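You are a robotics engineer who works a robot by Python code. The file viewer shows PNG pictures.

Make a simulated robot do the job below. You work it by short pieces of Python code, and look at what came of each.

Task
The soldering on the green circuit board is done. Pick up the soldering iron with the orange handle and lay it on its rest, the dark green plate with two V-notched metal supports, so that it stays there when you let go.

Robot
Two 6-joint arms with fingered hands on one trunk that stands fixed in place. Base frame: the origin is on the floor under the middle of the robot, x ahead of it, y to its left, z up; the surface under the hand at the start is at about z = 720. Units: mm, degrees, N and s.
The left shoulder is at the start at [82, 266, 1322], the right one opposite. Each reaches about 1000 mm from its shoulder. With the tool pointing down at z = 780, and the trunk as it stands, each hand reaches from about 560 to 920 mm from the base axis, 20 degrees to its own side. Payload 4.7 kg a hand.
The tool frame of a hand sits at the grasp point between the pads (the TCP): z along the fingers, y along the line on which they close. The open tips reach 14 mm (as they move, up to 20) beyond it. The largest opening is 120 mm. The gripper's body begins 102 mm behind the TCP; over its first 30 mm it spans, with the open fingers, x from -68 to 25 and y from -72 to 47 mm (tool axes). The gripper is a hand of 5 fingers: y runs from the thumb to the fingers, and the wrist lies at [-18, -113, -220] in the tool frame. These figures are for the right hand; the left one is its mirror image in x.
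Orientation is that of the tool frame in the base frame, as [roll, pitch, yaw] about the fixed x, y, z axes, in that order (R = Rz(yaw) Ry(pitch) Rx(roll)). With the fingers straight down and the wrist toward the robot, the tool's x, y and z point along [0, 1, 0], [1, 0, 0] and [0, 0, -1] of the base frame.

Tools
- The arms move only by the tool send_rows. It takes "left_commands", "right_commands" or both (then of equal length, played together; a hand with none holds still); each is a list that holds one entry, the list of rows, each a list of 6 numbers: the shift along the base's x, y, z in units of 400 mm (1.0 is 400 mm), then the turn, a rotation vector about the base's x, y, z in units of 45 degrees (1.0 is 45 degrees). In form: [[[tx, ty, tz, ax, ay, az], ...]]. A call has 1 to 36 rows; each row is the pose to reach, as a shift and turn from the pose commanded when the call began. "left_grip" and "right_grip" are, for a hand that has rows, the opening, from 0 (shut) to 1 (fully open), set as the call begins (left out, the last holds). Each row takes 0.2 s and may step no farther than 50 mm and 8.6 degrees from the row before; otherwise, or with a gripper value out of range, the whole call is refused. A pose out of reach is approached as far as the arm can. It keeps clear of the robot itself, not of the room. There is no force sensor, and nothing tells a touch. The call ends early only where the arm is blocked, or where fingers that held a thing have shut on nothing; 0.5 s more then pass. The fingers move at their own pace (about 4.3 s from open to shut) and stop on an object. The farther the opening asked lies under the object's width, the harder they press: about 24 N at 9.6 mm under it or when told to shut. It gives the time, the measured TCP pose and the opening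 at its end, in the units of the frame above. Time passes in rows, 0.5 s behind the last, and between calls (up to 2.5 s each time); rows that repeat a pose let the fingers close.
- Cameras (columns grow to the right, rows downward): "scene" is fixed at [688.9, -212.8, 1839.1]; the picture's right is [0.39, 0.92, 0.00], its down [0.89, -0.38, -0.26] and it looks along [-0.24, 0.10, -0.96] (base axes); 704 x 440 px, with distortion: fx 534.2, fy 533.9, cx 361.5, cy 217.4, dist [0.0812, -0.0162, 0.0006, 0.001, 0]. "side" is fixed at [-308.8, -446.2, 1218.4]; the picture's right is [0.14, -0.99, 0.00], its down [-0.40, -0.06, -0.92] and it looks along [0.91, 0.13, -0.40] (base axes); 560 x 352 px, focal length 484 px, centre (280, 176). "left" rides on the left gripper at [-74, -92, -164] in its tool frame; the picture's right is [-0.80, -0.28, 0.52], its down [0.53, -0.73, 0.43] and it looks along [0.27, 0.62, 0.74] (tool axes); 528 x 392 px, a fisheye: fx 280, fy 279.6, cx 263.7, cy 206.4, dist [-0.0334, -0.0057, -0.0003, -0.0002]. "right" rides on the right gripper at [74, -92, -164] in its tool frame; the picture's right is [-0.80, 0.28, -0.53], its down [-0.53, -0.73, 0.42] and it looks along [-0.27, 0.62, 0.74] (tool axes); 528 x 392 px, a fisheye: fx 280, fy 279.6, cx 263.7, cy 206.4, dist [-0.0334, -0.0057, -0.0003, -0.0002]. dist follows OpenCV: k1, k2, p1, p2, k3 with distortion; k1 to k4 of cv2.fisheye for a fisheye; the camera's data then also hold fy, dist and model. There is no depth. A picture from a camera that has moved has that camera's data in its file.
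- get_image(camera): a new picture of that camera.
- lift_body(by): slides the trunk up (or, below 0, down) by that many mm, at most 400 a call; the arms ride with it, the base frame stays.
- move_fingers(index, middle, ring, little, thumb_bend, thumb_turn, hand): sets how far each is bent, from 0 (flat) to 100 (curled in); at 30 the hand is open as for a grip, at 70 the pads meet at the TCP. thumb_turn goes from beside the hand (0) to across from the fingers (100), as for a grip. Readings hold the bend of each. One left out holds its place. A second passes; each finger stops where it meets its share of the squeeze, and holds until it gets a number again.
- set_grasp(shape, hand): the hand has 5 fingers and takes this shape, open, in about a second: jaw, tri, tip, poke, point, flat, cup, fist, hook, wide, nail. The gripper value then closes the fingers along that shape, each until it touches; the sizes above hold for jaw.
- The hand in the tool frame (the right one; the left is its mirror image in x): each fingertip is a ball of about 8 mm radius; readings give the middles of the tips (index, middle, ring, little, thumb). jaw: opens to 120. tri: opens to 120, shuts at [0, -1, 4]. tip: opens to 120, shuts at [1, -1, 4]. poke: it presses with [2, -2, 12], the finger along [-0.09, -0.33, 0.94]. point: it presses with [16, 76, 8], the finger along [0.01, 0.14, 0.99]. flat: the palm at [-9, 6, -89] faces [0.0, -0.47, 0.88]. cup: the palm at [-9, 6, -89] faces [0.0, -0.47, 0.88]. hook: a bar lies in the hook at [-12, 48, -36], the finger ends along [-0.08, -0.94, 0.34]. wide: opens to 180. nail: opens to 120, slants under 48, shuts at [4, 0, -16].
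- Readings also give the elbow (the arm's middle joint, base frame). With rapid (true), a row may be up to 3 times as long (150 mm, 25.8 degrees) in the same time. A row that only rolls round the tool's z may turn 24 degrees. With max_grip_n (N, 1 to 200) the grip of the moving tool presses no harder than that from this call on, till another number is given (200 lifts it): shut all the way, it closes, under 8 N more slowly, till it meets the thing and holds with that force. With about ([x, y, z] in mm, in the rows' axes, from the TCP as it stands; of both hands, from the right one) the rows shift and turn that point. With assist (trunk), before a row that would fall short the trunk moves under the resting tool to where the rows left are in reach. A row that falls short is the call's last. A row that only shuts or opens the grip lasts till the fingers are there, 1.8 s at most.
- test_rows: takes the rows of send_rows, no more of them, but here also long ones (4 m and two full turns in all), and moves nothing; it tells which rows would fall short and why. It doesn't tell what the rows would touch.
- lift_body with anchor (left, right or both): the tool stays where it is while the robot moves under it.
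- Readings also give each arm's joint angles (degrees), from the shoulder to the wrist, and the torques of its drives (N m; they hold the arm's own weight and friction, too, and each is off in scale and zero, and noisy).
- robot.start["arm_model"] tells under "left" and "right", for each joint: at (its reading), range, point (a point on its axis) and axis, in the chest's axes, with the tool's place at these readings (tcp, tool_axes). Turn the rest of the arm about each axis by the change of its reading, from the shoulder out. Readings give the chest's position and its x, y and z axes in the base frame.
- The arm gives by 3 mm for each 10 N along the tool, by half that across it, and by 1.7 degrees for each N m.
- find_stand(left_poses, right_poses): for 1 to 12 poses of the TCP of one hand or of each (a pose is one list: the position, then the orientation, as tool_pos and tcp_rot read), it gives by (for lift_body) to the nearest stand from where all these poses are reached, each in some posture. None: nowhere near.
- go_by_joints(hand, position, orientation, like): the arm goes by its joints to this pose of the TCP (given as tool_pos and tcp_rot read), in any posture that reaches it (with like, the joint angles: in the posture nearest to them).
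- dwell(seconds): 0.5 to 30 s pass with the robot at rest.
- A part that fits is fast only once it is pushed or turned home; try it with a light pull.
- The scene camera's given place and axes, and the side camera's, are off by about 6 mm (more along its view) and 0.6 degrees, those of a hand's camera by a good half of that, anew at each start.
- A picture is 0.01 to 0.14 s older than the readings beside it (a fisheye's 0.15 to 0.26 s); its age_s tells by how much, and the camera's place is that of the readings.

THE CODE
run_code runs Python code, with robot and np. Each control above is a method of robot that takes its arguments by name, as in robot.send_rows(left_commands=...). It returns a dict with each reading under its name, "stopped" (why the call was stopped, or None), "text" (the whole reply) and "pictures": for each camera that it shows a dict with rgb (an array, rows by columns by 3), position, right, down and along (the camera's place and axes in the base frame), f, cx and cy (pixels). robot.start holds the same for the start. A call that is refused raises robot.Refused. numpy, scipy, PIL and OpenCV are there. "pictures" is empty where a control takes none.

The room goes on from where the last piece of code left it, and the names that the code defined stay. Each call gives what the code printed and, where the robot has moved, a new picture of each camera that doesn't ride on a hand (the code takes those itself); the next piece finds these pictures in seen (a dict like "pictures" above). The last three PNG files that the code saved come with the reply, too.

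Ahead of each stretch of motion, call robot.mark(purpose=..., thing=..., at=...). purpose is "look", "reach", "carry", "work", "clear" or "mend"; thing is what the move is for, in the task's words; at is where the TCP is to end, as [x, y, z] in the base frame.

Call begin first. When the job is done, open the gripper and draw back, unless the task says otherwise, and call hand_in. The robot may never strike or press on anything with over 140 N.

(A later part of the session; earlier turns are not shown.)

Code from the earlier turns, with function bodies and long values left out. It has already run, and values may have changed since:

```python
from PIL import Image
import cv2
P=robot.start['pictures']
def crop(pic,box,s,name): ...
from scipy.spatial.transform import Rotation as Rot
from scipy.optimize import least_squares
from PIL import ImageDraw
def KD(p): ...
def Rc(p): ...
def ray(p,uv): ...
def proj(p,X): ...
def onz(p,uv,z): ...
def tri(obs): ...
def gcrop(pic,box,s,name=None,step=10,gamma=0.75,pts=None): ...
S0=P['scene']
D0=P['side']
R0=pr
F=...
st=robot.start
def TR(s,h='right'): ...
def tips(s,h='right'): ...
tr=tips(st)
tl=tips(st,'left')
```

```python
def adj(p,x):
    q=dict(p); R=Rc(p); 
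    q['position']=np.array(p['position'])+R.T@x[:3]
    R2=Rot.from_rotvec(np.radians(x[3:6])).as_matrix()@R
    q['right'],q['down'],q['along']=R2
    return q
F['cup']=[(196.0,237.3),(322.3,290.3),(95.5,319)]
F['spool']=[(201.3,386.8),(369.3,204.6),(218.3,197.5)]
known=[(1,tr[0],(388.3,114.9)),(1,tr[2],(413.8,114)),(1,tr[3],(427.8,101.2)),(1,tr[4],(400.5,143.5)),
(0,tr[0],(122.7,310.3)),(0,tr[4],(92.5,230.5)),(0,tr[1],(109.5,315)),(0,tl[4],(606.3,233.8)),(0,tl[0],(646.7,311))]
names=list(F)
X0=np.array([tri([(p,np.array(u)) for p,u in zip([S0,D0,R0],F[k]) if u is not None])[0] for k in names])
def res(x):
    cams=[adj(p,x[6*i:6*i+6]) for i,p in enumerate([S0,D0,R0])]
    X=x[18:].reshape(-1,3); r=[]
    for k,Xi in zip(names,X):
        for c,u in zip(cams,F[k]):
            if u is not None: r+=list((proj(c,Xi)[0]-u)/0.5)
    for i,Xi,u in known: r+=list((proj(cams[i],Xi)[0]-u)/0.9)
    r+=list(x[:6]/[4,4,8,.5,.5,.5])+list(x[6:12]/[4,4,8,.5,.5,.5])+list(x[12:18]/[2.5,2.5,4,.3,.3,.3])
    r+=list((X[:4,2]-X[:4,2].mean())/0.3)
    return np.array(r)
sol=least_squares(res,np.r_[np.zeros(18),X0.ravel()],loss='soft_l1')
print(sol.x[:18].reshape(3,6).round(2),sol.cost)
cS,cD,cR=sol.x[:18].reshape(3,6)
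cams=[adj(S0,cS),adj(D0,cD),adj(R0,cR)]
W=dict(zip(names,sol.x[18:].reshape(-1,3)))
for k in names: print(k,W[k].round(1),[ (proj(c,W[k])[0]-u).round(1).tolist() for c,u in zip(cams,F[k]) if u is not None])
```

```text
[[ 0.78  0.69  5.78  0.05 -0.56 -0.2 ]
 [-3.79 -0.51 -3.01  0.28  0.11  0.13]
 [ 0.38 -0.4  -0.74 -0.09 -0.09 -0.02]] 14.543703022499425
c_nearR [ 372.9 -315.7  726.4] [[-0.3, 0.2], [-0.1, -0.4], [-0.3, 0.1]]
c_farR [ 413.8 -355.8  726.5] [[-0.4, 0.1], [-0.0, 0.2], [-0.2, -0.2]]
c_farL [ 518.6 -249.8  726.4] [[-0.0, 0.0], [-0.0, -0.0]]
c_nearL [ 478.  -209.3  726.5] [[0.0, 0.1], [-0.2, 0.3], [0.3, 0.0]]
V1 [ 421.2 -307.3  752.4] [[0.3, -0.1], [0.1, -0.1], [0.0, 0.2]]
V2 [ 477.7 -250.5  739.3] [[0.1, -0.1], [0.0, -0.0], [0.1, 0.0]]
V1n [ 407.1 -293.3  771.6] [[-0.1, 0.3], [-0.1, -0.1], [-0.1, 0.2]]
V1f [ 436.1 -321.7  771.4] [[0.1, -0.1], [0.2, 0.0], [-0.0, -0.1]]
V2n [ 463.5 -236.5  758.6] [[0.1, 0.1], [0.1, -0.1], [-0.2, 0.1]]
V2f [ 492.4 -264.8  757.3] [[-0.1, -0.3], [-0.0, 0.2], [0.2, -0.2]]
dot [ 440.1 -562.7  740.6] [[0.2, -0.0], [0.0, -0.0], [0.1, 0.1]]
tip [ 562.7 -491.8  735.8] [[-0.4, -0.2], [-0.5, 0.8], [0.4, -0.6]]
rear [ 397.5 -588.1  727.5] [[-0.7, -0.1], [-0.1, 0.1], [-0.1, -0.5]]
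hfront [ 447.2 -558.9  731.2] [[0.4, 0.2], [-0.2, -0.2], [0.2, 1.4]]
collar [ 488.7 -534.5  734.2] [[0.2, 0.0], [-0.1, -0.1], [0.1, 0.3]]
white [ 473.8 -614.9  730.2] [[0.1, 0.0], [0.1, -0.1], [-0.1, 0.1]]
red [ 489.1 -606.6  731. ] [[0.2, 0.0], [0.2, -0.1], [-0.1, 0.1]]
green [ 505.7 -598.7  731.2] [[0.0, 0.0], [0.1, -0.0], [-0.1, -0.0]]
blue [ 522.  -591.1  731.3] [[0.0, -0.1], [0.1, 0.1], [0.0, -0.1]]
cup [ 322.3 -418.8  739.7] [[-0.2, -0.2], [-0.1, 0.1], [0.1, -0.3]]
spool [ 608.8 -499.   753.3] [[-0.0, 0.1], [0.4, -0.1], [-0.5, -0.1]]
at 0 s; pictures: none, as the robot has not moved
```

```python
A0=np.array([397.5,-588.1,729.5]); A1=np.array([562.7,-491.8,737.])
ax=(A1-A0)/np.linalg.norm(A1-A0); print(np.degrees(np.arctan2(ax[1],ax[0])),np.linalg.norm(A1-A0))
def rect(c,A0,ax,s0=-45,s1=205,w=25,k=5):
    s=np.arange(s0,s1,1/k);t=np.arange(-w,w,1/k)
    n=np.cross(ax,A0+ax*80-c['position']);n/=np.linalg.norm(n)
    X=A0+s[None,:,None]*ax+t[:,None,None]*n
    u=proj(c,X.reshape(-1,3)).reshape(len(t),len(s),2).astype(np.float32)
    a=cv2.remap(c['rgb'],u[...,0],u[...,1],cv2.INTER_CUBIC)
    return a,s,t
def rectim(cs,A0,ax,name,s0=-45,s1=205,w=25,k=5):
    ims=[]
    for c in cs:
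        a,s,t=rect(c,A0,ax,s0,s1,w,k)
        im=Image.fromarray((255*(a/255.)**.75).astype(np.uint8)); d=ImageDraw.Draw(im)
        for x in range((s0//10+1)*10,s1,10):
            d.text(((x-s0)*k+2,0),str(x),fill='cyan')
            for y in range(-20,21,10): d.ellipse([(x-s0)*k-1,(y+w)*k-1,(x-s0)*k+1,(y+w)*k+1],fill='cyan')
        ims.append(np.array(im))
    Image.fromarray(np.vstack(ims)).save(name)
def avgpic(cam,n=6):
    ps=[robot.get_image(camera=cam)['pictures'][cam] for i in range(n)]
    p=dict(ps[-1]); p['rgb']=np.mean([q['rgb'] for q in ps],0).round().astype(np.uint8); return p
rectim(cams,A0,ax,'a.png')
for c in cams:
    a,s,t=rect(c,A0,ax); a=(a/255.)**2.2
    o=a[...,0]-a[...,2]
    for lo,hi in [(5,15),(20,35),(40,50),(95,102),(104,112)]:
        pr_=o[:,(s>lo)&(s<hi)].mean(1); m=pr_>0.4*pr_.max(); print((lo,hi),t[m][[0,-1]].round(1),end=' ')
    print()
```

```text
30.239182647352028 191.36608894994959
(5, 15) [-7.6  8.8] (20, 35) [-8.2  9. ] (40, 50) [-8.6  9.2] (95, 102) [-11.6  11.6] (104, 112) [-11.4  11.6] 
(5, 15) [-8.2  6.6] (20, 35) [-8.4  6.8] (40, 50) [-8.6  6.6] (95, 102) [-11.8  -2. ] (104, 112) [-11.6   8.8] 
(5, 15) [-8.   8.2] (20, 35) [-8.2  8.6] (40, 50) [-8.6  8.8] (95, 102) [-11.2  12.2] (104, 112) [-11.4  11.8]
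at 0 s; pictures: a.png
```

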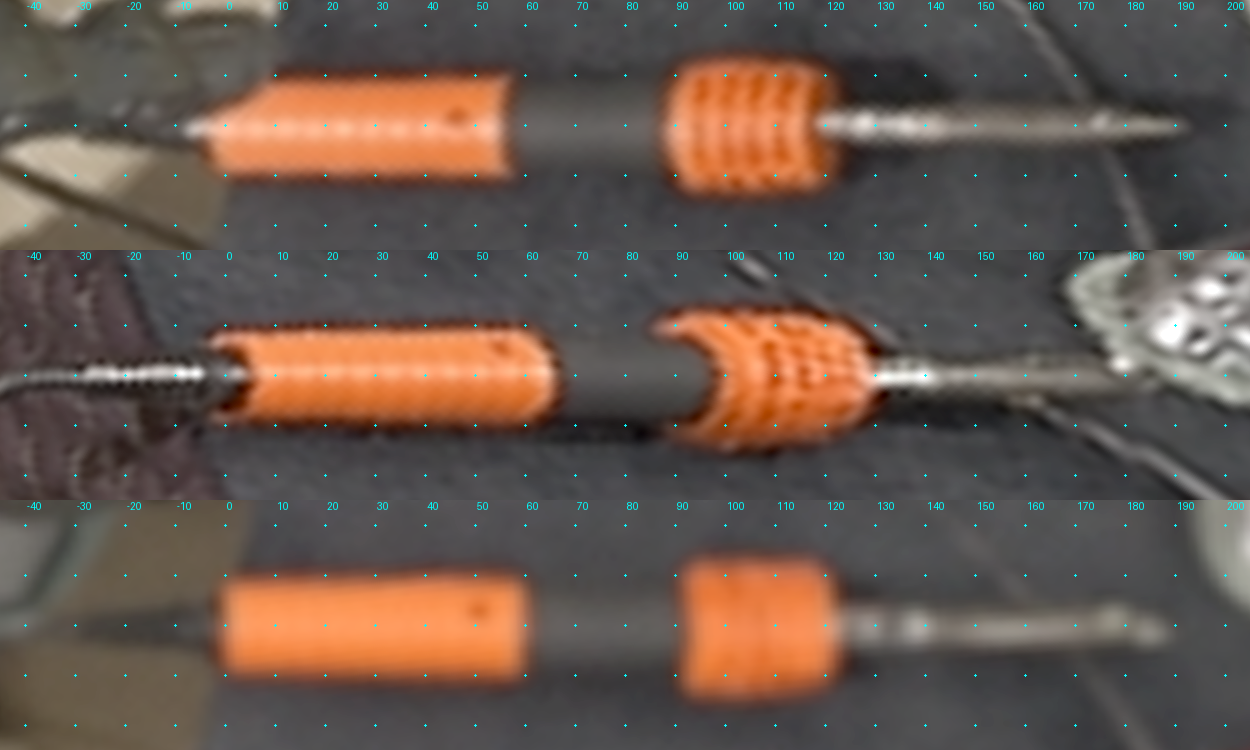

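```python
for uv,z in [((163,375),40),((158,391),3),((118,391),3),((122,372),3),((135,360),3),((150,355),3),((180,357),3),((205,361),3)]:
    print(uv,onz(cams[2],uv,z).round())
print('cord scene',onz(cams[0],(137,293),3).round(),onz(cams[0],(112,288),3).round())
print('table',[onz(cams[0],u,720).round() for u in [(187,211),(360,290),(290,440),(47,440)]],[onz(cams[1],u,720).round() for u in [(322,330),(203,219),(541,227)]])
print('loop',[onz(cams[0],u,722).round() for u in [(220,272),(195,295),(243,310),(210,347),(234,384)]])
def Rz_tool(ydeg): return Rot.from_euler('xyz',[180,0,90+ydeg],degrees=True)
def rows_from(p0,r0,poses):
    return [[*((np.array(p)-p0)/400),*((r*r0.inv()).as_rotvec(degrees=True)/45)] for p,r in poses]
p0,R0m=TR(st); r0=Rot.from_matrix(R0m)
G=A0+ax*75; print(G)
e=(W['V1']-W['V2']); e[2]=0; e/=np.linalg.norm(e); print(np.degrees(np.arctan2(e[1],e[0])))
T=W['V2']+e*28
poses=[([G[0],G[1],800],Rz_tool(-60)),([G[0],G[1],740],Rz_tool(-60)),([G[0],G[1],850],Rz_tool(-60))]
for f in np.linspace(0,1,8)[1:]:
    q=G*(1-f)+T*f; poses.append(([q[0],q[1],860],Rz_tool(-60+195*f)))
poses.append(([T[0],T[1],762],Rz_tool(135)))
print(robot.test_rows(right_commands=[rows_from(p0,r0,poses)])['text'])
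```

```text
(163, 375) [ 267. -706.   40.]
(158, 391) [ 189. -720.    3.]
(118, 391) [ 114. -573.    3.]
(122, 372) [ 200. -559.    3.]
(135, 360) [ 273. -588.    3.]
(150, 355) [ 322. -635.    3.]
(180, 357) [ 370. -752.    3.]
(205, 361) [ 398. -859.    3.]
cord scene [ 182. -798.    3.] [ 133. -868.    3.]
table [array([ 254., -421.,  720.]), array([ 557., -148.,  720.]), array([ 766., -384.,  720.]), array([ 578., -796.,  720.])] [array([ 254., -424.,  720.]), array([ 555., -152.,  720.]), array([ 624., -850.,  720.])]
loop [array([ 407., -401.,  722.]), array([ 432., -463.,  722.]), array([ 500., -384.,  722.]), array([ 542., -468.,  722.]), array([ 627., -448.,  722.])]
[ 462.24501343 -550.35820343  732.43939226]
-134.7981999333941
right hand would fall short: row 10, 11 (row 10: joint 5 at its end (1 is at the shoulder); short by 36.0 mm and 25.0 degrees; the last pose is in reach with the trunk moved by 100.0 mm; with assist the robot looks for a place from which the rows are in reach)
right fingertips at the last pose, as now bent (base frame): [[402.0, -227.0, 762.0], [416.0, -213.0, 761.0], [430.0, -198.0, 766.0], [444.0, -187.0, 788.0], [504.0, -319.0, 762.0]]
at 0 s; pictures: scene, side
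```

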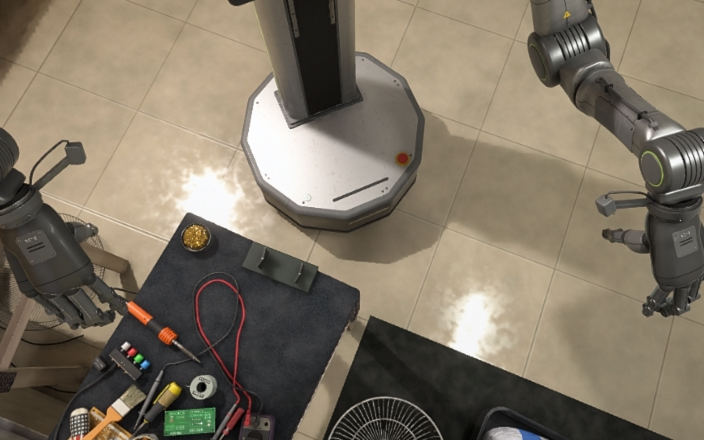

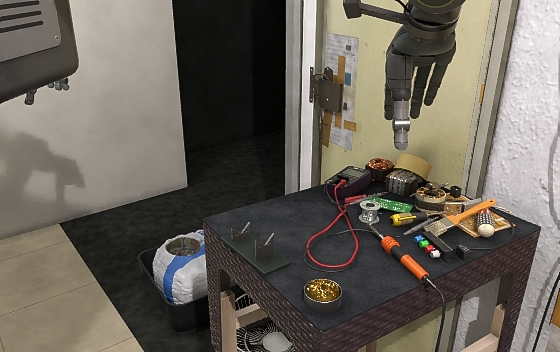

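```python
AM=st['arm_model']['right']
def fk(q,dz=0,full=False):
    R=np.eye(3);t=np.zeros(3);pts=[]
    for i in range(7):
        a=np.array(AM['axis'][i]);p=np.array(AM['point'][i]); pts.append(R@p+t)
        if i==2: continue
        Ri=Rot.from_rotvec(a/np.linalg.norm(a)*np.radians(q[i]-AM['at'][i])).as_matrix()
        t=t+R@(p-Ri@p);R=R@Ri
    C=np.array(st['chest axes']).T;c=np.array(st['chest position'])+[0,0,dz]
    P_=C@(R@np.array(AM['tcp'])+t)+c; RR=C@R@np.array(AM['tool_axes']).T
    if full: return P_,RR,np.array(pts)@C.T+c
    return P_,RR
def ik(p,r,q0,dz=0):
    idx=[0,1,3,4,5,6]
    def f(x):
        q=np.zeros(7);q[idx]=x;P_,RR=fk(q,dz)
        return np.r_[P_-p,5*(Rot.from_matrix(RR)*r.inv()).as_rotvec(degrees=True)]
    s=least_squares(f,np.array(q0)[idx]);q=np.zeros(7);q[idx]=s.x;return q,s.cost
print(fk(AM['at']))
def trace(poses,dz=0,q=None):
    q=np.array(AM['at']) if q is None else q
    pp,RR=fk(q,dz);rr=Rot.from_matrix(RR)
    for p,r in poses:
        dv=(r*rr.inv()).as_rotvec()
        for f in np.linspace(0,1,7)[1:]:
            q,c=ik(pp+(np.array(p)-pp)*f,Rot.from_rotvec(dv*f)*rr,q,dz)
        pp=np.array(p);rr=r
        print(np.round(p),q.round(),round(c,2),fk(q,dz,True)[2][3].round())
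trace(poses); print()
trace(poses,100); print()
trace(poses[:3]+[([455,-273,860],Rz_tool(-45)),([455,-273,770],Rz_tool(-45))])
```

```text
(array([ 398.3799 , -514.64156,  996.76571]), array([[-5.06400000e-04,  1.00001626e+00,  1.90040000e-03],
       [ 1.00000294e+00,  4.92350000e-04, -4.98980000e-04],
       [-4.99040000e-04,  1.90045000e-03, -1.00001932e+00]]))
[ 462. -550.  800.] [ -4.  34.   0. 112.   1. -91.  67.] 0.0 [  71. -507.  964.]
[ 462. -550.  740.] [ -5.  29.   0. 104.  -4. -82.  66.] 0.0 [  63. -476.  945.]
[ 462. -550.  850.] [ -3.  39.   0. 118.   5. -98.  69.] 0.0 [  83. -536.  986.]
[ 462. -510.  860.] [ -7.  43.   0. 123.  16. -84.  50.] 0.0 [  51. -557. 1005.]
[ 461. -470.  860.] [ -9.  46.   0. 123.  31. -71.  26.] 0.0 [  38. -574. 1022.]
[ 460. -430.  860.] [ -7.  47.   0. 120.  51. -67.  -4.] 0.0 [  52. -579. 1026.]
[ 460. -390.  860.] [ -2.  44.   0. 115.  67. -75. -34.] 0.0 [  91. -563. 1010.]
[ 459. -350.  860.] [  6.  37.   0. 110.  73. -93. -57.] 0.0 [ 148. -524.  984.]
[ 459. -310.  860.] [  14.   28.    0.  105.   72. -114.  -77.] 0.0 [ 208. -461.  961.]
[ 458. -270.  860.] [  20.   17.    0.  101.   63. -134.  -98.] 0.0 [ 255. -379.  947.]
[ 458. -270.  762.] [  16.   13.    0.   89.   48. -125. -115.] 0.0 [ 228. -357.  929.]

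[ 462. -550.  800.] [ -5.  27.   0.  98.  -7. -76.  66.] 0.0 [  63. -459. 1036.]
[ 462. -550.  740.] [ -4.  23.   0.  88. -10. -66.  67.] 0.0 [  70. -436. 1025.]
[ 462. -550.  850.] [ -5.  30.   0. 106.  -3. -83.  66.] 0.0 [  64. -481. 1048.]
[ 462. -510.  860.] [ -9.  32.   0. 111.   8. -71.  43.] 0.0 [  31. -495. 1059.]
[ 461. -470.  860.] [-11.  35.   0. 111.  26. -61.  15.] 0.0 [  20. -510. 1069.]
[ 460. -430.  860.] [ -9.  36.   0. 108.  47. -60. -18.] 0.0 [  37. -517. 1073.]
[ 460. -390.  860.] [ -3.  34.   0. 103.  61. -71. -48.] 0.0 [  76. -508. 1065.]
[ 459. -350.  860.] [  4.  30.   0.  98.  66. -89. -71.] 0.0 [ 130. -477. 1050.]
[ 459. -310.  860.] [  11.   22.    0.   93.   61. -108.  -92.] 0.0 [ 185. -425. 1037.]
[ 458. -270.  860.] [  16.   13.    0.   89.   48. -125. -115.] 0.0 [ 228. -357. 1029.]
[ 458. -270.  762.] [  16.   11.    0.   72.   39. -113. -128.] 0.0 [ 226. -340. 1025.]

[ 462. -550.  800.] [ -4.  34.   0. 112.   1. -91.  67.] 0.0 [  71. -507.  964.]
[ 462. -550.  740.] [ -5.  29.   0. 104.  -4. -82.  66.] 0.0 [  63. -476.  945.]
[ 462. -550.  850.] [ -3.  39.   0. 118.   5. -98.  69.] 0.0 [  83. -536.  986.]
[ 455 -273  860] [ -2. -16.   0. 131. -38. -94.  25.] 0.0 [  90. -151.  907.]
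[ 455 -273  770] [ -8. -14.   0. 119. -36. -80.  33.] 0.0 [  49. -160.  905.]
at 0 s; pictures: none, as the robot has not moved
```

```python
robot.mark(purpose='reach',thing='soldering iron with the orange handle',at=[462,-550,740])
s=robot.set_grasp(shape='tri',hand='right')
print(s['text'])
```

```text
time: 0.9
left_tool_pos: [729.3, 264.9, 933.3]
left_tcp_rot: [-179.8, -0.1, 89.9]
left_finger_gap: 119.8
left_shape: jaw
left_bend: [30.0, 30.0, 30.0, 30.0, 30.0, 97.0]
left_fingertips: [[-6.9, 68.4, 4.3], [11.9, 67.8, 4.9], [32.9, 69.3, 0.4], [51.2, 67.6, -22.5], [0.5, -69.0, 3.0]]
left_joint angles: [32.4, 12.9, 0.0, 96.3, 9.3, -90.5, 10.2]
left_joint torques: [25.65, 5.01, -0.62, 10.31, -0.34, 1.56, 0.1]
left_elbow: [339.4, 334.4, 985.6]
right_tool_pos: [401.7, -516.4, 993.0]
right_tcp_rot: [-179.9, -0.1, 90.0]
right_finger_gap: 118.5
right_shape: tri
right_bend: [31.0, 30.0, 93.0, 92.0, 31.0, 97.0]
right_fingertips: [[10.4, 68.3, 3.4], [-11.3, 67.6, 5.5], [-29.9, -9.1, -59.8], [-43.6, -10.7, -65.4], [0.4, -68.4, 2.4]]
right_joint angles: [-35.4, 103.3, 0.0, 133.8, 30.4, -34.6, 74.8]
right_joint torques: [10.05, 15.1, 1.1, 4.3, -0.88, 0.3, 0.04]
right_elbow: [68.5, -683.8, 1407.2]
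trunk travel left (down, up): [-795.0, 145.0]
chest position: [4.0, -2.1, 1318.4]
chest axes: [[1.0, 0.0, -0.0031], [0.0, 1.0, 0.0015], [0.0031, -0.0015, 1.0]]
at 1 s; pictures: scene, side
```

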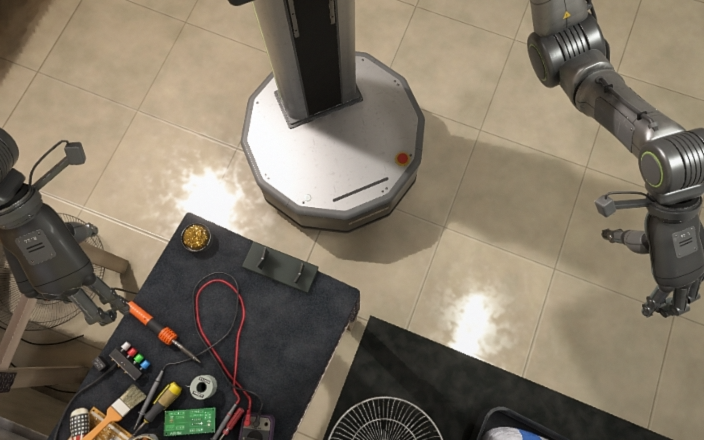

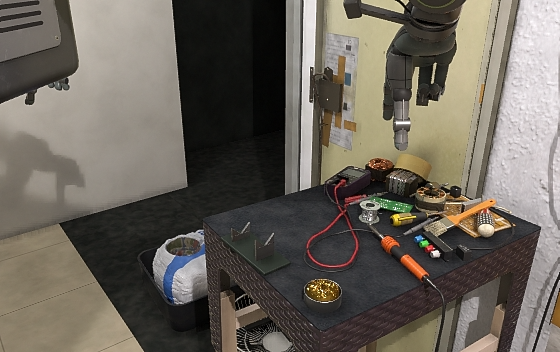

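```python
def ease(n): 
    t=np.arange(1,n+1)/n; return t*t*(3-2*t)
cur=s
def pose(s): 
    p,R=TR(s); return p,Rot.from_matrix(R)
def go(p,r,n,grip=None,**kw):
    global cur
    p0,r0=pose(cur); dv=(r*r0.inv()).as_rotvec()
    ps=[(p0+(np.array(p)-p0)*f,Rot.from_rotvec(dv*f)*r0) for f in ease(n)]
    a=dict(right_commands=[rows_from(p0,r0,ps)],**kw)
    if grip is not None: a['right_grip']=grip
    cur=robot.send_rows(**a); show(cur); return cur
def show(s):
    print(s['stopped'],{k:v for k,v in s.items() if k.startswith('right') or k in('time','chest position')})
s=go([460.0,-551.6,800],Rz_tool(-59.7),14,grip=0.35)
R1=adj(avgpic('right'),cR); S1=adj(avgpic('scene'),cS); D1=adj(avgpic('side'),cD)
axis_pts=[A0+ax*k for k in (0,59,90,120,191)]
gcrop(R1,(0,0,528,392),2.4,'a.png',step=40,pts=np.vstack([axis_pts,tips(s)]))
gcrop(D1,(330,160,470,310),7,'b.png',step=20,pts=np.vstack([axis_pts,tips(s)]))
```

```text
None {'time': 5.0, 'right_tool_pos': [456.8, -551.1, 804.3], 'right_tcp_rot': [-180.0, 0.2, 30.4], 'right_finger_gap': 43.0, 'right_shape': 'tri', 'right_bend': [56.0, 56.0, 95.0, 96.0, 56.0, 100.0], 'right_fingertips': [[10.0, 28.6, 5.2], [-10.8, 29.1, 4.4], [-29.3, -8.8, -65.7], [-43.4, -9.9, -73.1], [-0.5, -30.5, 4.4]], 'right_joint angles': [-5.1, 35.0, 0.0, 114.2, 1.2, -91.6, 66.9], 'right_joint torques': [11.99, 14.07, 1.23, 11.05, -1.36, 0.33, 0.1], 'right_elbow': [64.5, -511.7, 967.8], "right joints allow a turn about the tool's z of": [30.0, -180.0], 'chest position': [4.0, -1.0, 1318.1]}
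at 5 s; pictures: scene, side, a.png, b.png
```

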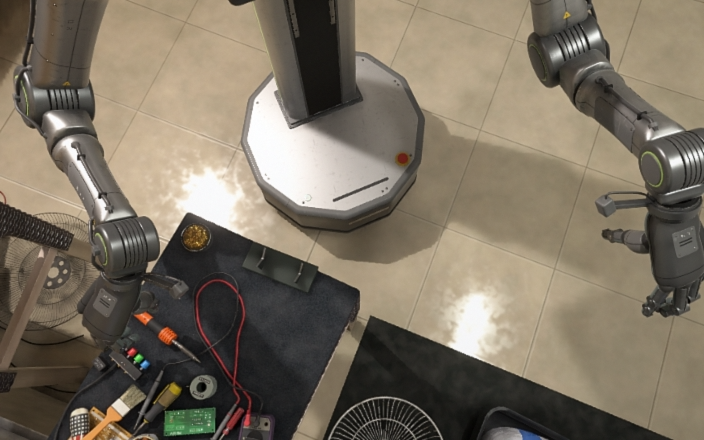

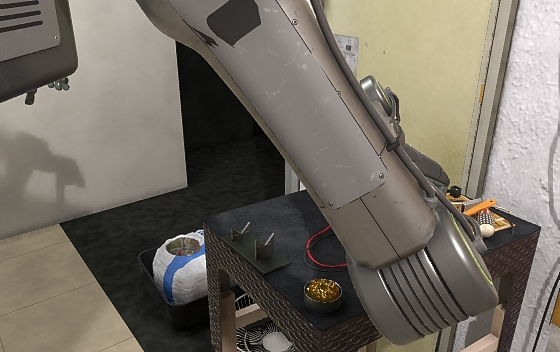

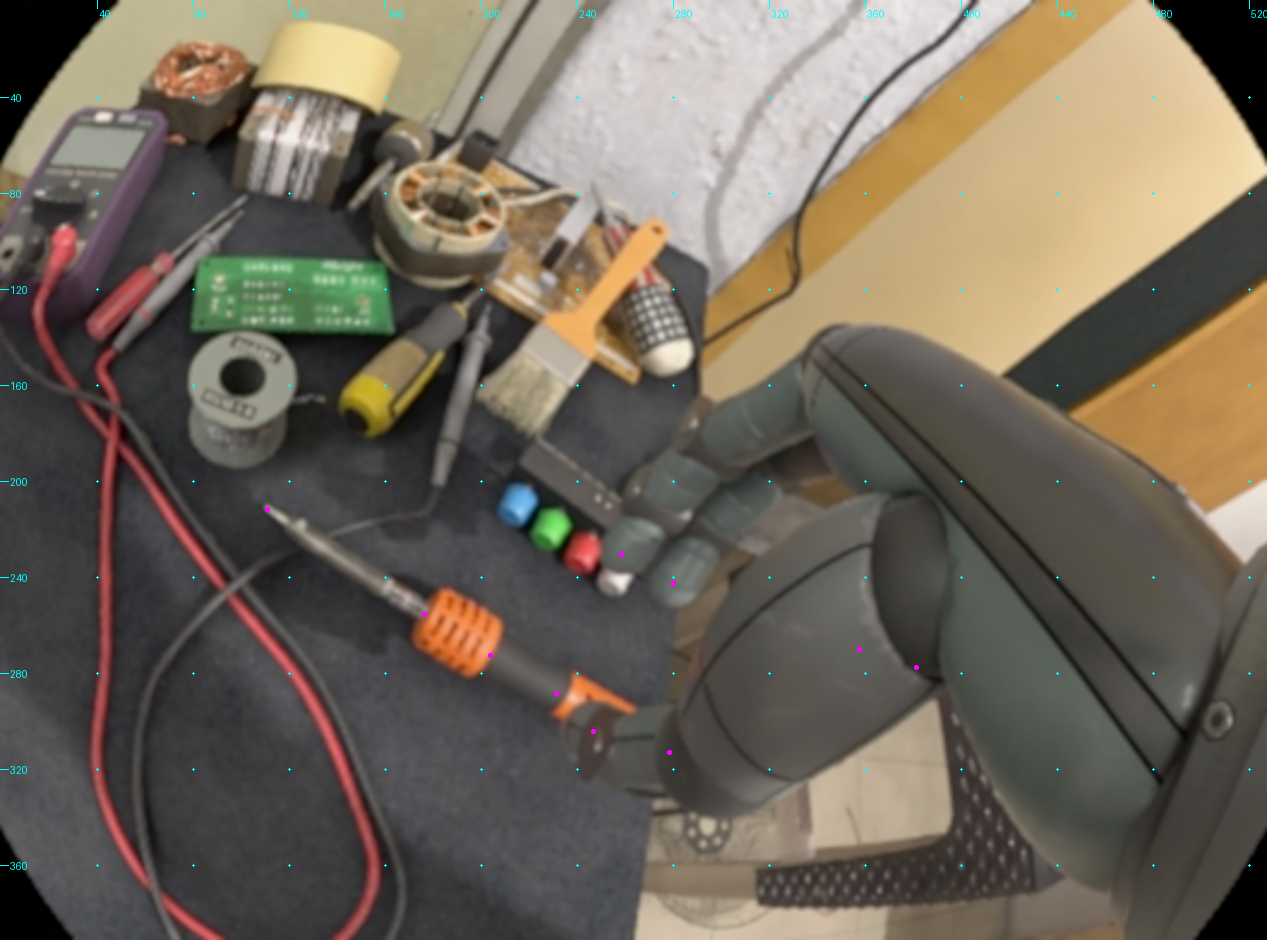

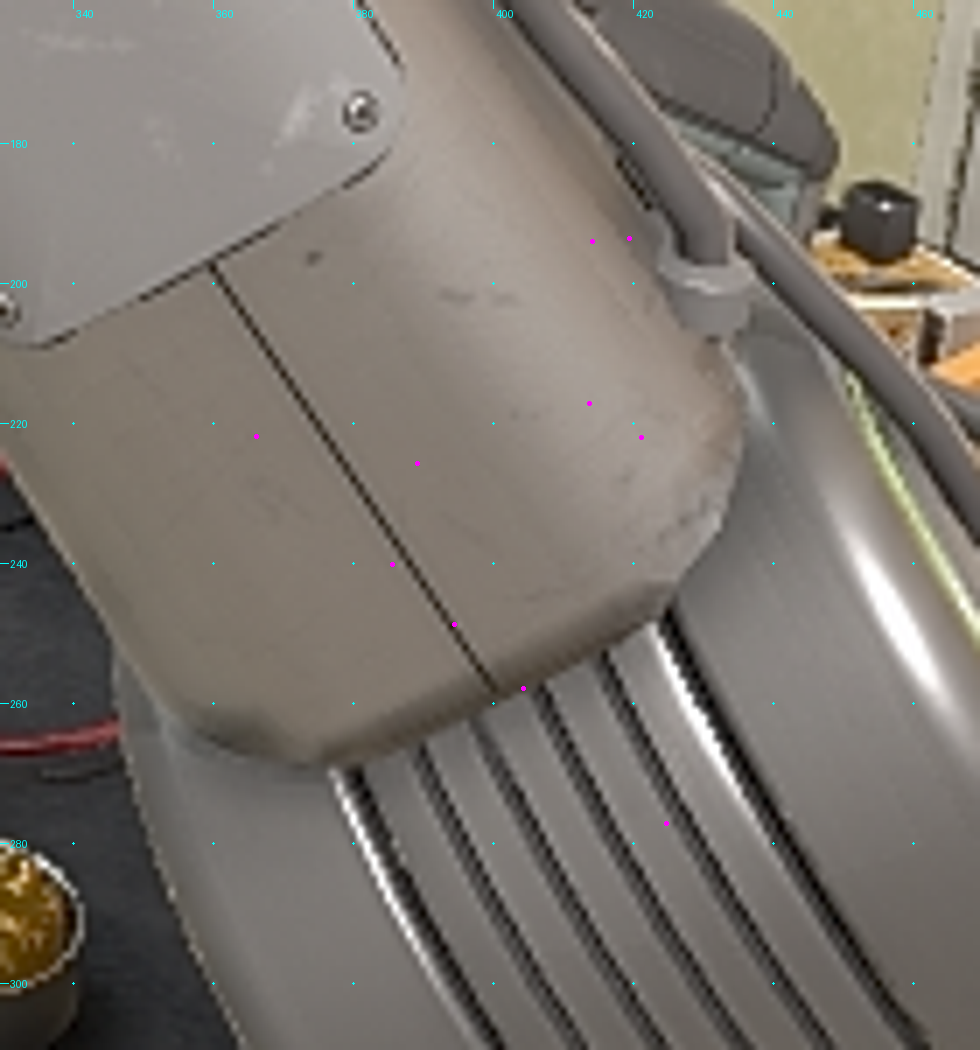

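```python
g=robot.get_image(camera='right'); print(g.keys())
# camera-in-tool from start
p_,R_=TR(st); c0=P['right']; camT=R_.T@(c0['position']-p_); camR=Rc(c0)@R_
def tcp_from(c):
    R=camR.T@Rc(c); R=R.T; return c['position']-R@camT,Rot.from_matrix(R)
pp,rr=tcp_from(g['pictures']['right']); print(pp,rr.as_euler('xyz',degrees=True))
rectim([R1,S1,cams[2]],A0,ax,'a.png')
gcrop(R1,(95,190,300,330),6,'b.png',pts=np.vstack([axis_pts,tips(s),[W[k] for k in ('white','red','green','blue')]]))
```

```text
dict_keys(['stopped', 'text', 'taken', 'pictures'])
[ 457.05892065 -552.05294737  804.44056984] [-179.99998196    0.34611286   30.4771752 ]
at 5 s; pictures: a.png, b.png
```

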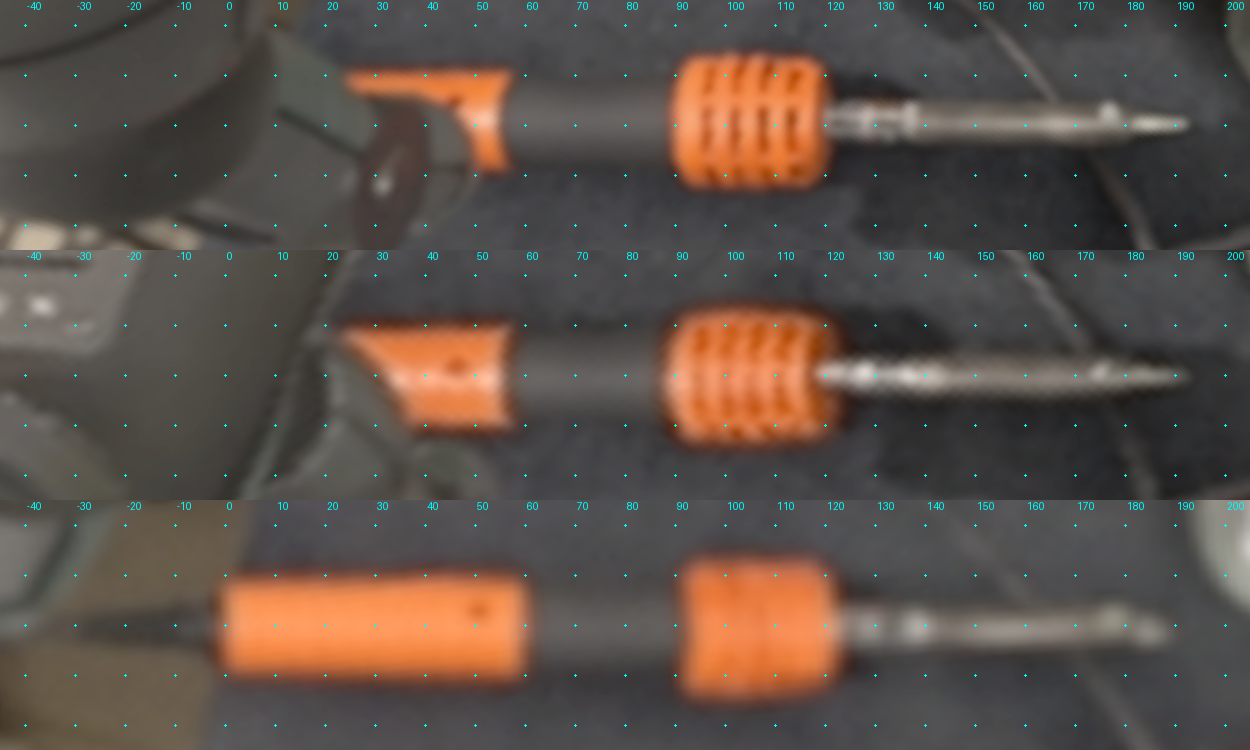

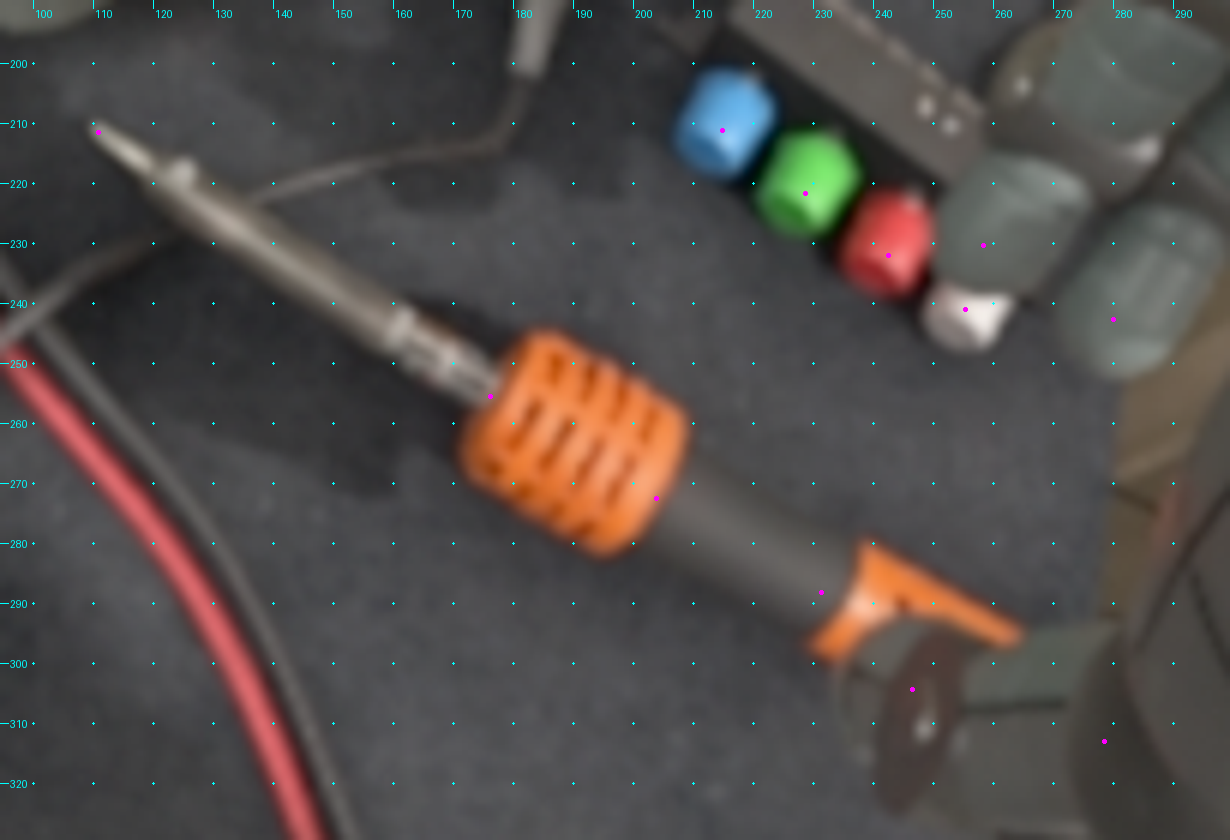

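```python
print(fk(cur['right_joint angles'])[0])
s=go([459.4,-553.2,736.3],Rz_tool(-59.8),6)
R2=adj(avgpic('right'),cR)
print(tcp_from(robot.get_image(camera='right')['pictures']['right'])[0])
gcrop(R2,(60,130,360,370),4,'a.png',step=20,pts=np.vstack([axis_pts,tips(s)]))
```

```text
[ 454.99346196 -550.05043365  806.23158123]
None {'time': 6.6, 'right_tool_pos': [458.1, -553.6, 735.9], 'right_tcp_rot': [179.9, 0.2, 30.0], 'right_finger_gap': 43.0, 'right_shape': 'tri', 'right_bend': [56.0, 56.0, 95.0, 96.0, 56.0, 100.0], 'right_fingertips': [[10.0, 28.6, 5.2], [-10.8, 29.1, 4.4], [-29.3, -8.8, -65.7], [-42.8, -9.5, -73.0], [-0.5, -30.5, 4.4]], 'right_joint angles': [-5.8, 29.5, 0.0, 104.5, -4.1, -81.3, 65.9], 'right_joint torques': [11.0, 12.97, 1.32, 11.42, -1.41, 0.51, 0.13], 'right_elbow': [56.5, -476.3, 946.5], "right joints allow a turn about the tool's z of": [60.0, -190.0], 'chest position': [4.0, -0.9, 1318.1]}
[ 459.11106235 -554.09730826  735.3727481 ]
at 7 s; pictures: scene, side, a.png
```

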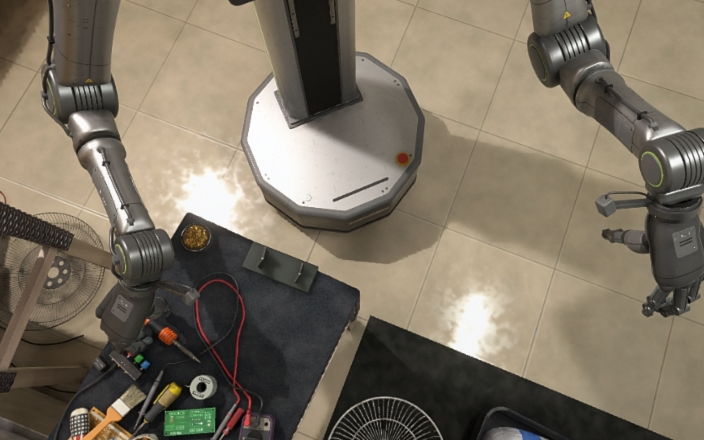

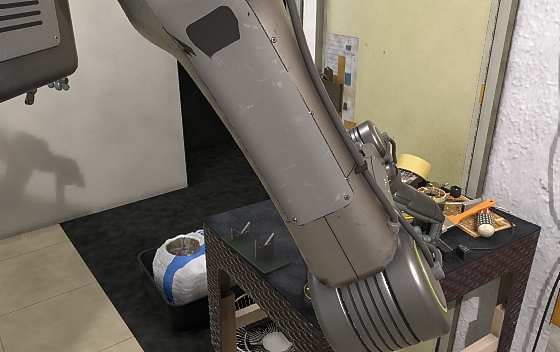

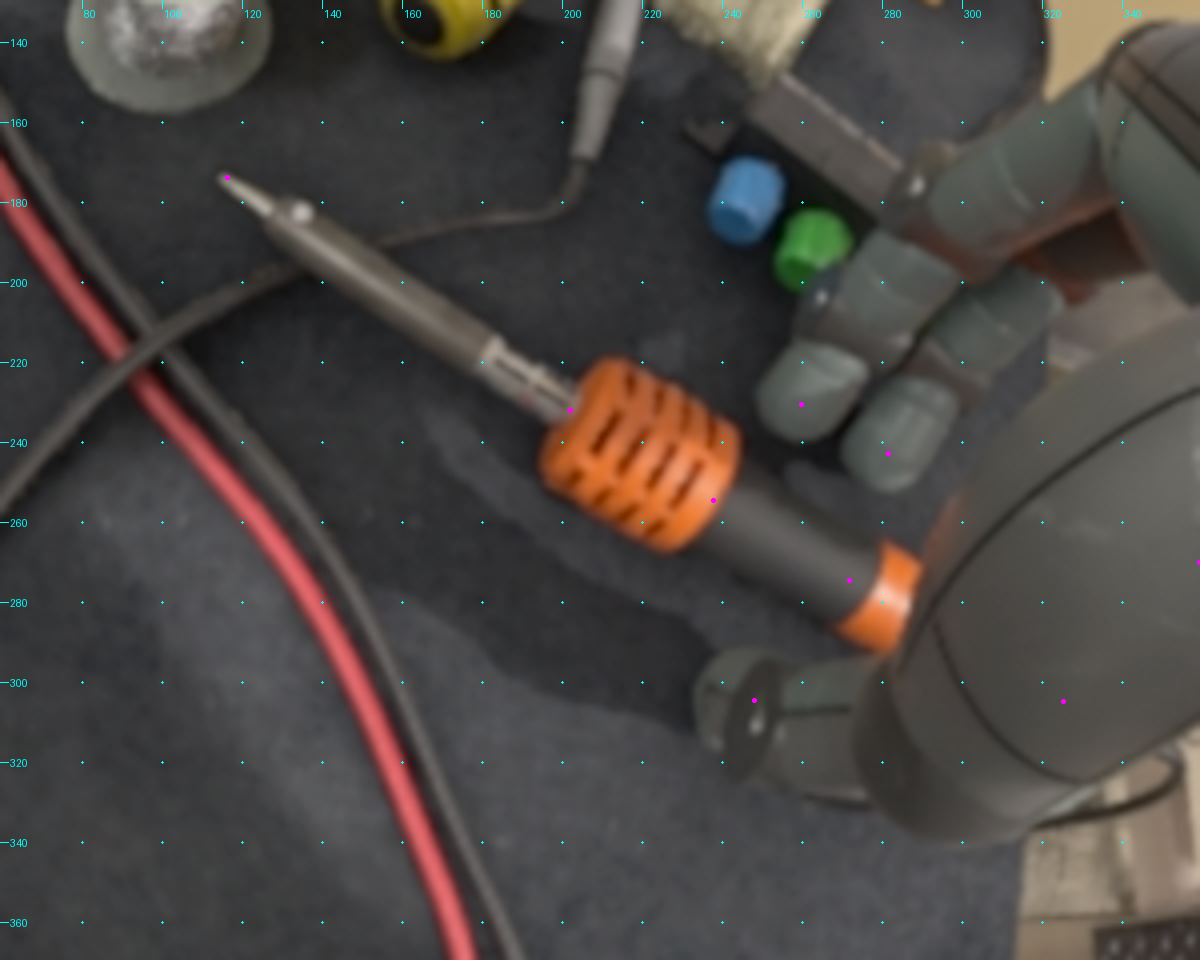

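```python
cur=robot.send_rows(right_commands=[[[0]*6]],right_grip=0.0); show(cur)
R3=adj(avgpic('right'),cR)
print(tcp_from(robot.get_image(camera='right')['pictures']['right'])[0])
gcrop(R3,(60,130,360,370),4,'a.png',step=20,pts=np.vstack([axis_pts,tips(cur)]))
```

```text
None {'time': 8.8, 'right_tool_pos': [458.3, -553.9, 735.8], 'right_tcp_rot': [179.9, 0.1, 30.0], 'right_finger_gap': 13.9, 'right_shape': 'tri', 'right_bend': [66.0, 66.0, 99.0, 100.0, 65.0, 100.0], 'right_fingertips': [[9.8, 14.6, 4.7], [-11.7, 14.9, 3.7], [-28.8, -8.3, -72.9], [-43.0, -8.3, -80.1], [0.4, -14.4, 3.3]], 'right_joint angles': [-5.8, 29.5, 0.0, 104.5, -4.2, -81.2, 66.0], 'right_joint torques': [11.42, 12.57, 1.32, 11.86, -1.51, 0.38, 0.09], 'right_elbow': [56.9, -480.3, 947.4], "right joints allow a turn about the tool's z of": [60.0, -190.0], 'chest position': [4.1, -1.0, 1318.1]}
[ 459.18710547 -554.3567835   735.40322207]
at 9 s; pictures: scene, side, a.png
```

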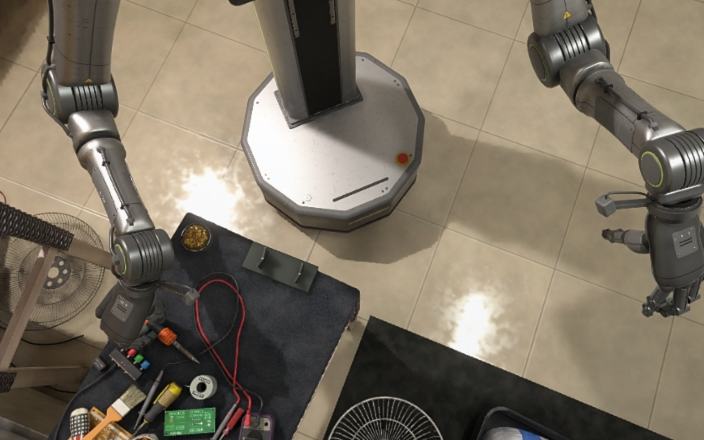

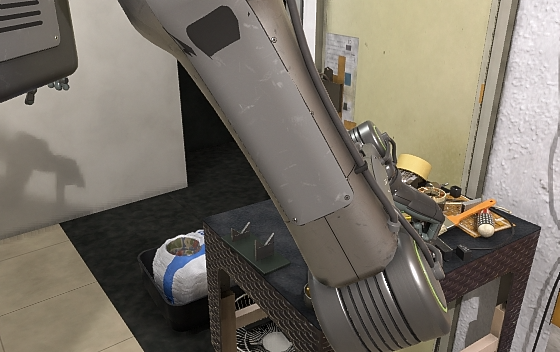

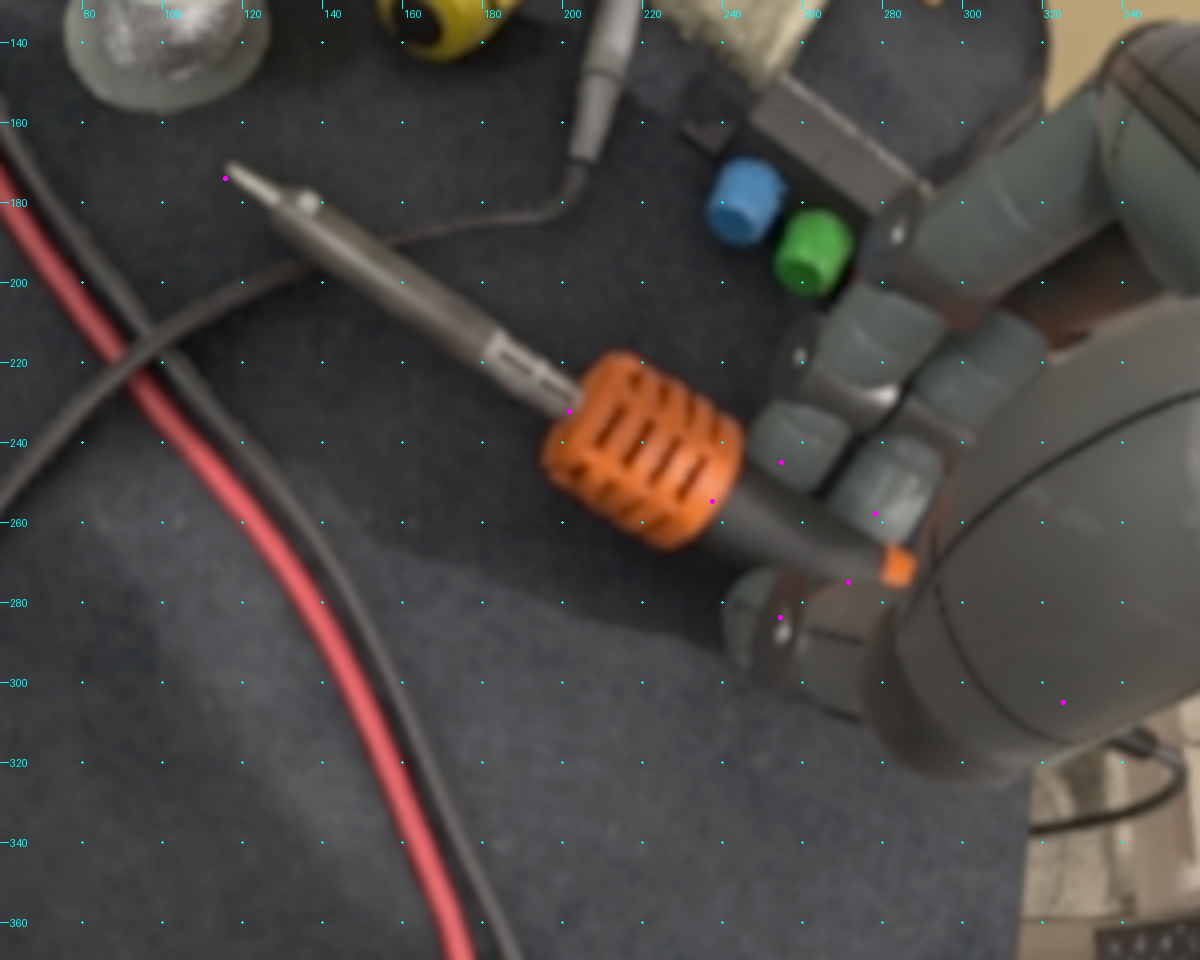

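```python
Pg,Rg=tcp_from(robot.get_image(camera='right')['pictures']['right'])
robot.mark(purpose='carry',thing='soldering iron, to its rest',at=[452,-276,768])
s=go([458.3,-545,830],pose(cur)[1],7)
Pl,Rl=tcp_from(robot.get_image(camera='right')['pictures']['right'])
ax_tool=Rg.inv().apply(np.array(axis_pts)-Pg)
R4=adj(avgpic('right'),cR); S4=adj(avgpic('scene'),cS); D4=adj(avgpic('side'),cD)
pts=Rl.apply(ax_tool)+Pl
gcrop(R4,(0,0,528,392),2.4,'a.png',step=40,pts=pts)
gcrop(S4,(40,250,220,400),6,'b.png',step=20,pts=pts)
gcrop(D4,(380,150,520,352),5,'c.png',step=20,pts=pts)
```

```text
None {'time': 10.9, 'right_tool_pos': [460.6, -544.0, 830.5], 'right_tcp_rot': [179.8, 0.0, 30.0], 'right_finger_gap': 13.9, 'right_shape': 'tri', 'right_bend': [66.0, 66.0, 100.0, 100.0, 65.0, 100.0], 'right_fingertips': [[9.0, 13.7, 3.9], [-11.7, 14.9, 3.7], [-30.2, -4.5, -78.2], [-44.4, -7.9, -84.0], [0.4, -14.4, 3.3]], 'right_joint angles': [-3.9, 36.2, 0.0, 117.7, 2.3, -96.2, 67.7], 'right_joint torques': [12.76, 14.72, 1.18, 10.75, -1.43, 0.32, 0.06], 'right_elbow': [71.8, -520.2, 975.0], "right joints allow a turn about the tool's z of": [30.0, -180.0], 'chest position': [4.2, -1.2, 1318.1]}
at 11 s; pictures: scene, side, a.png, b.png, c.png
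```

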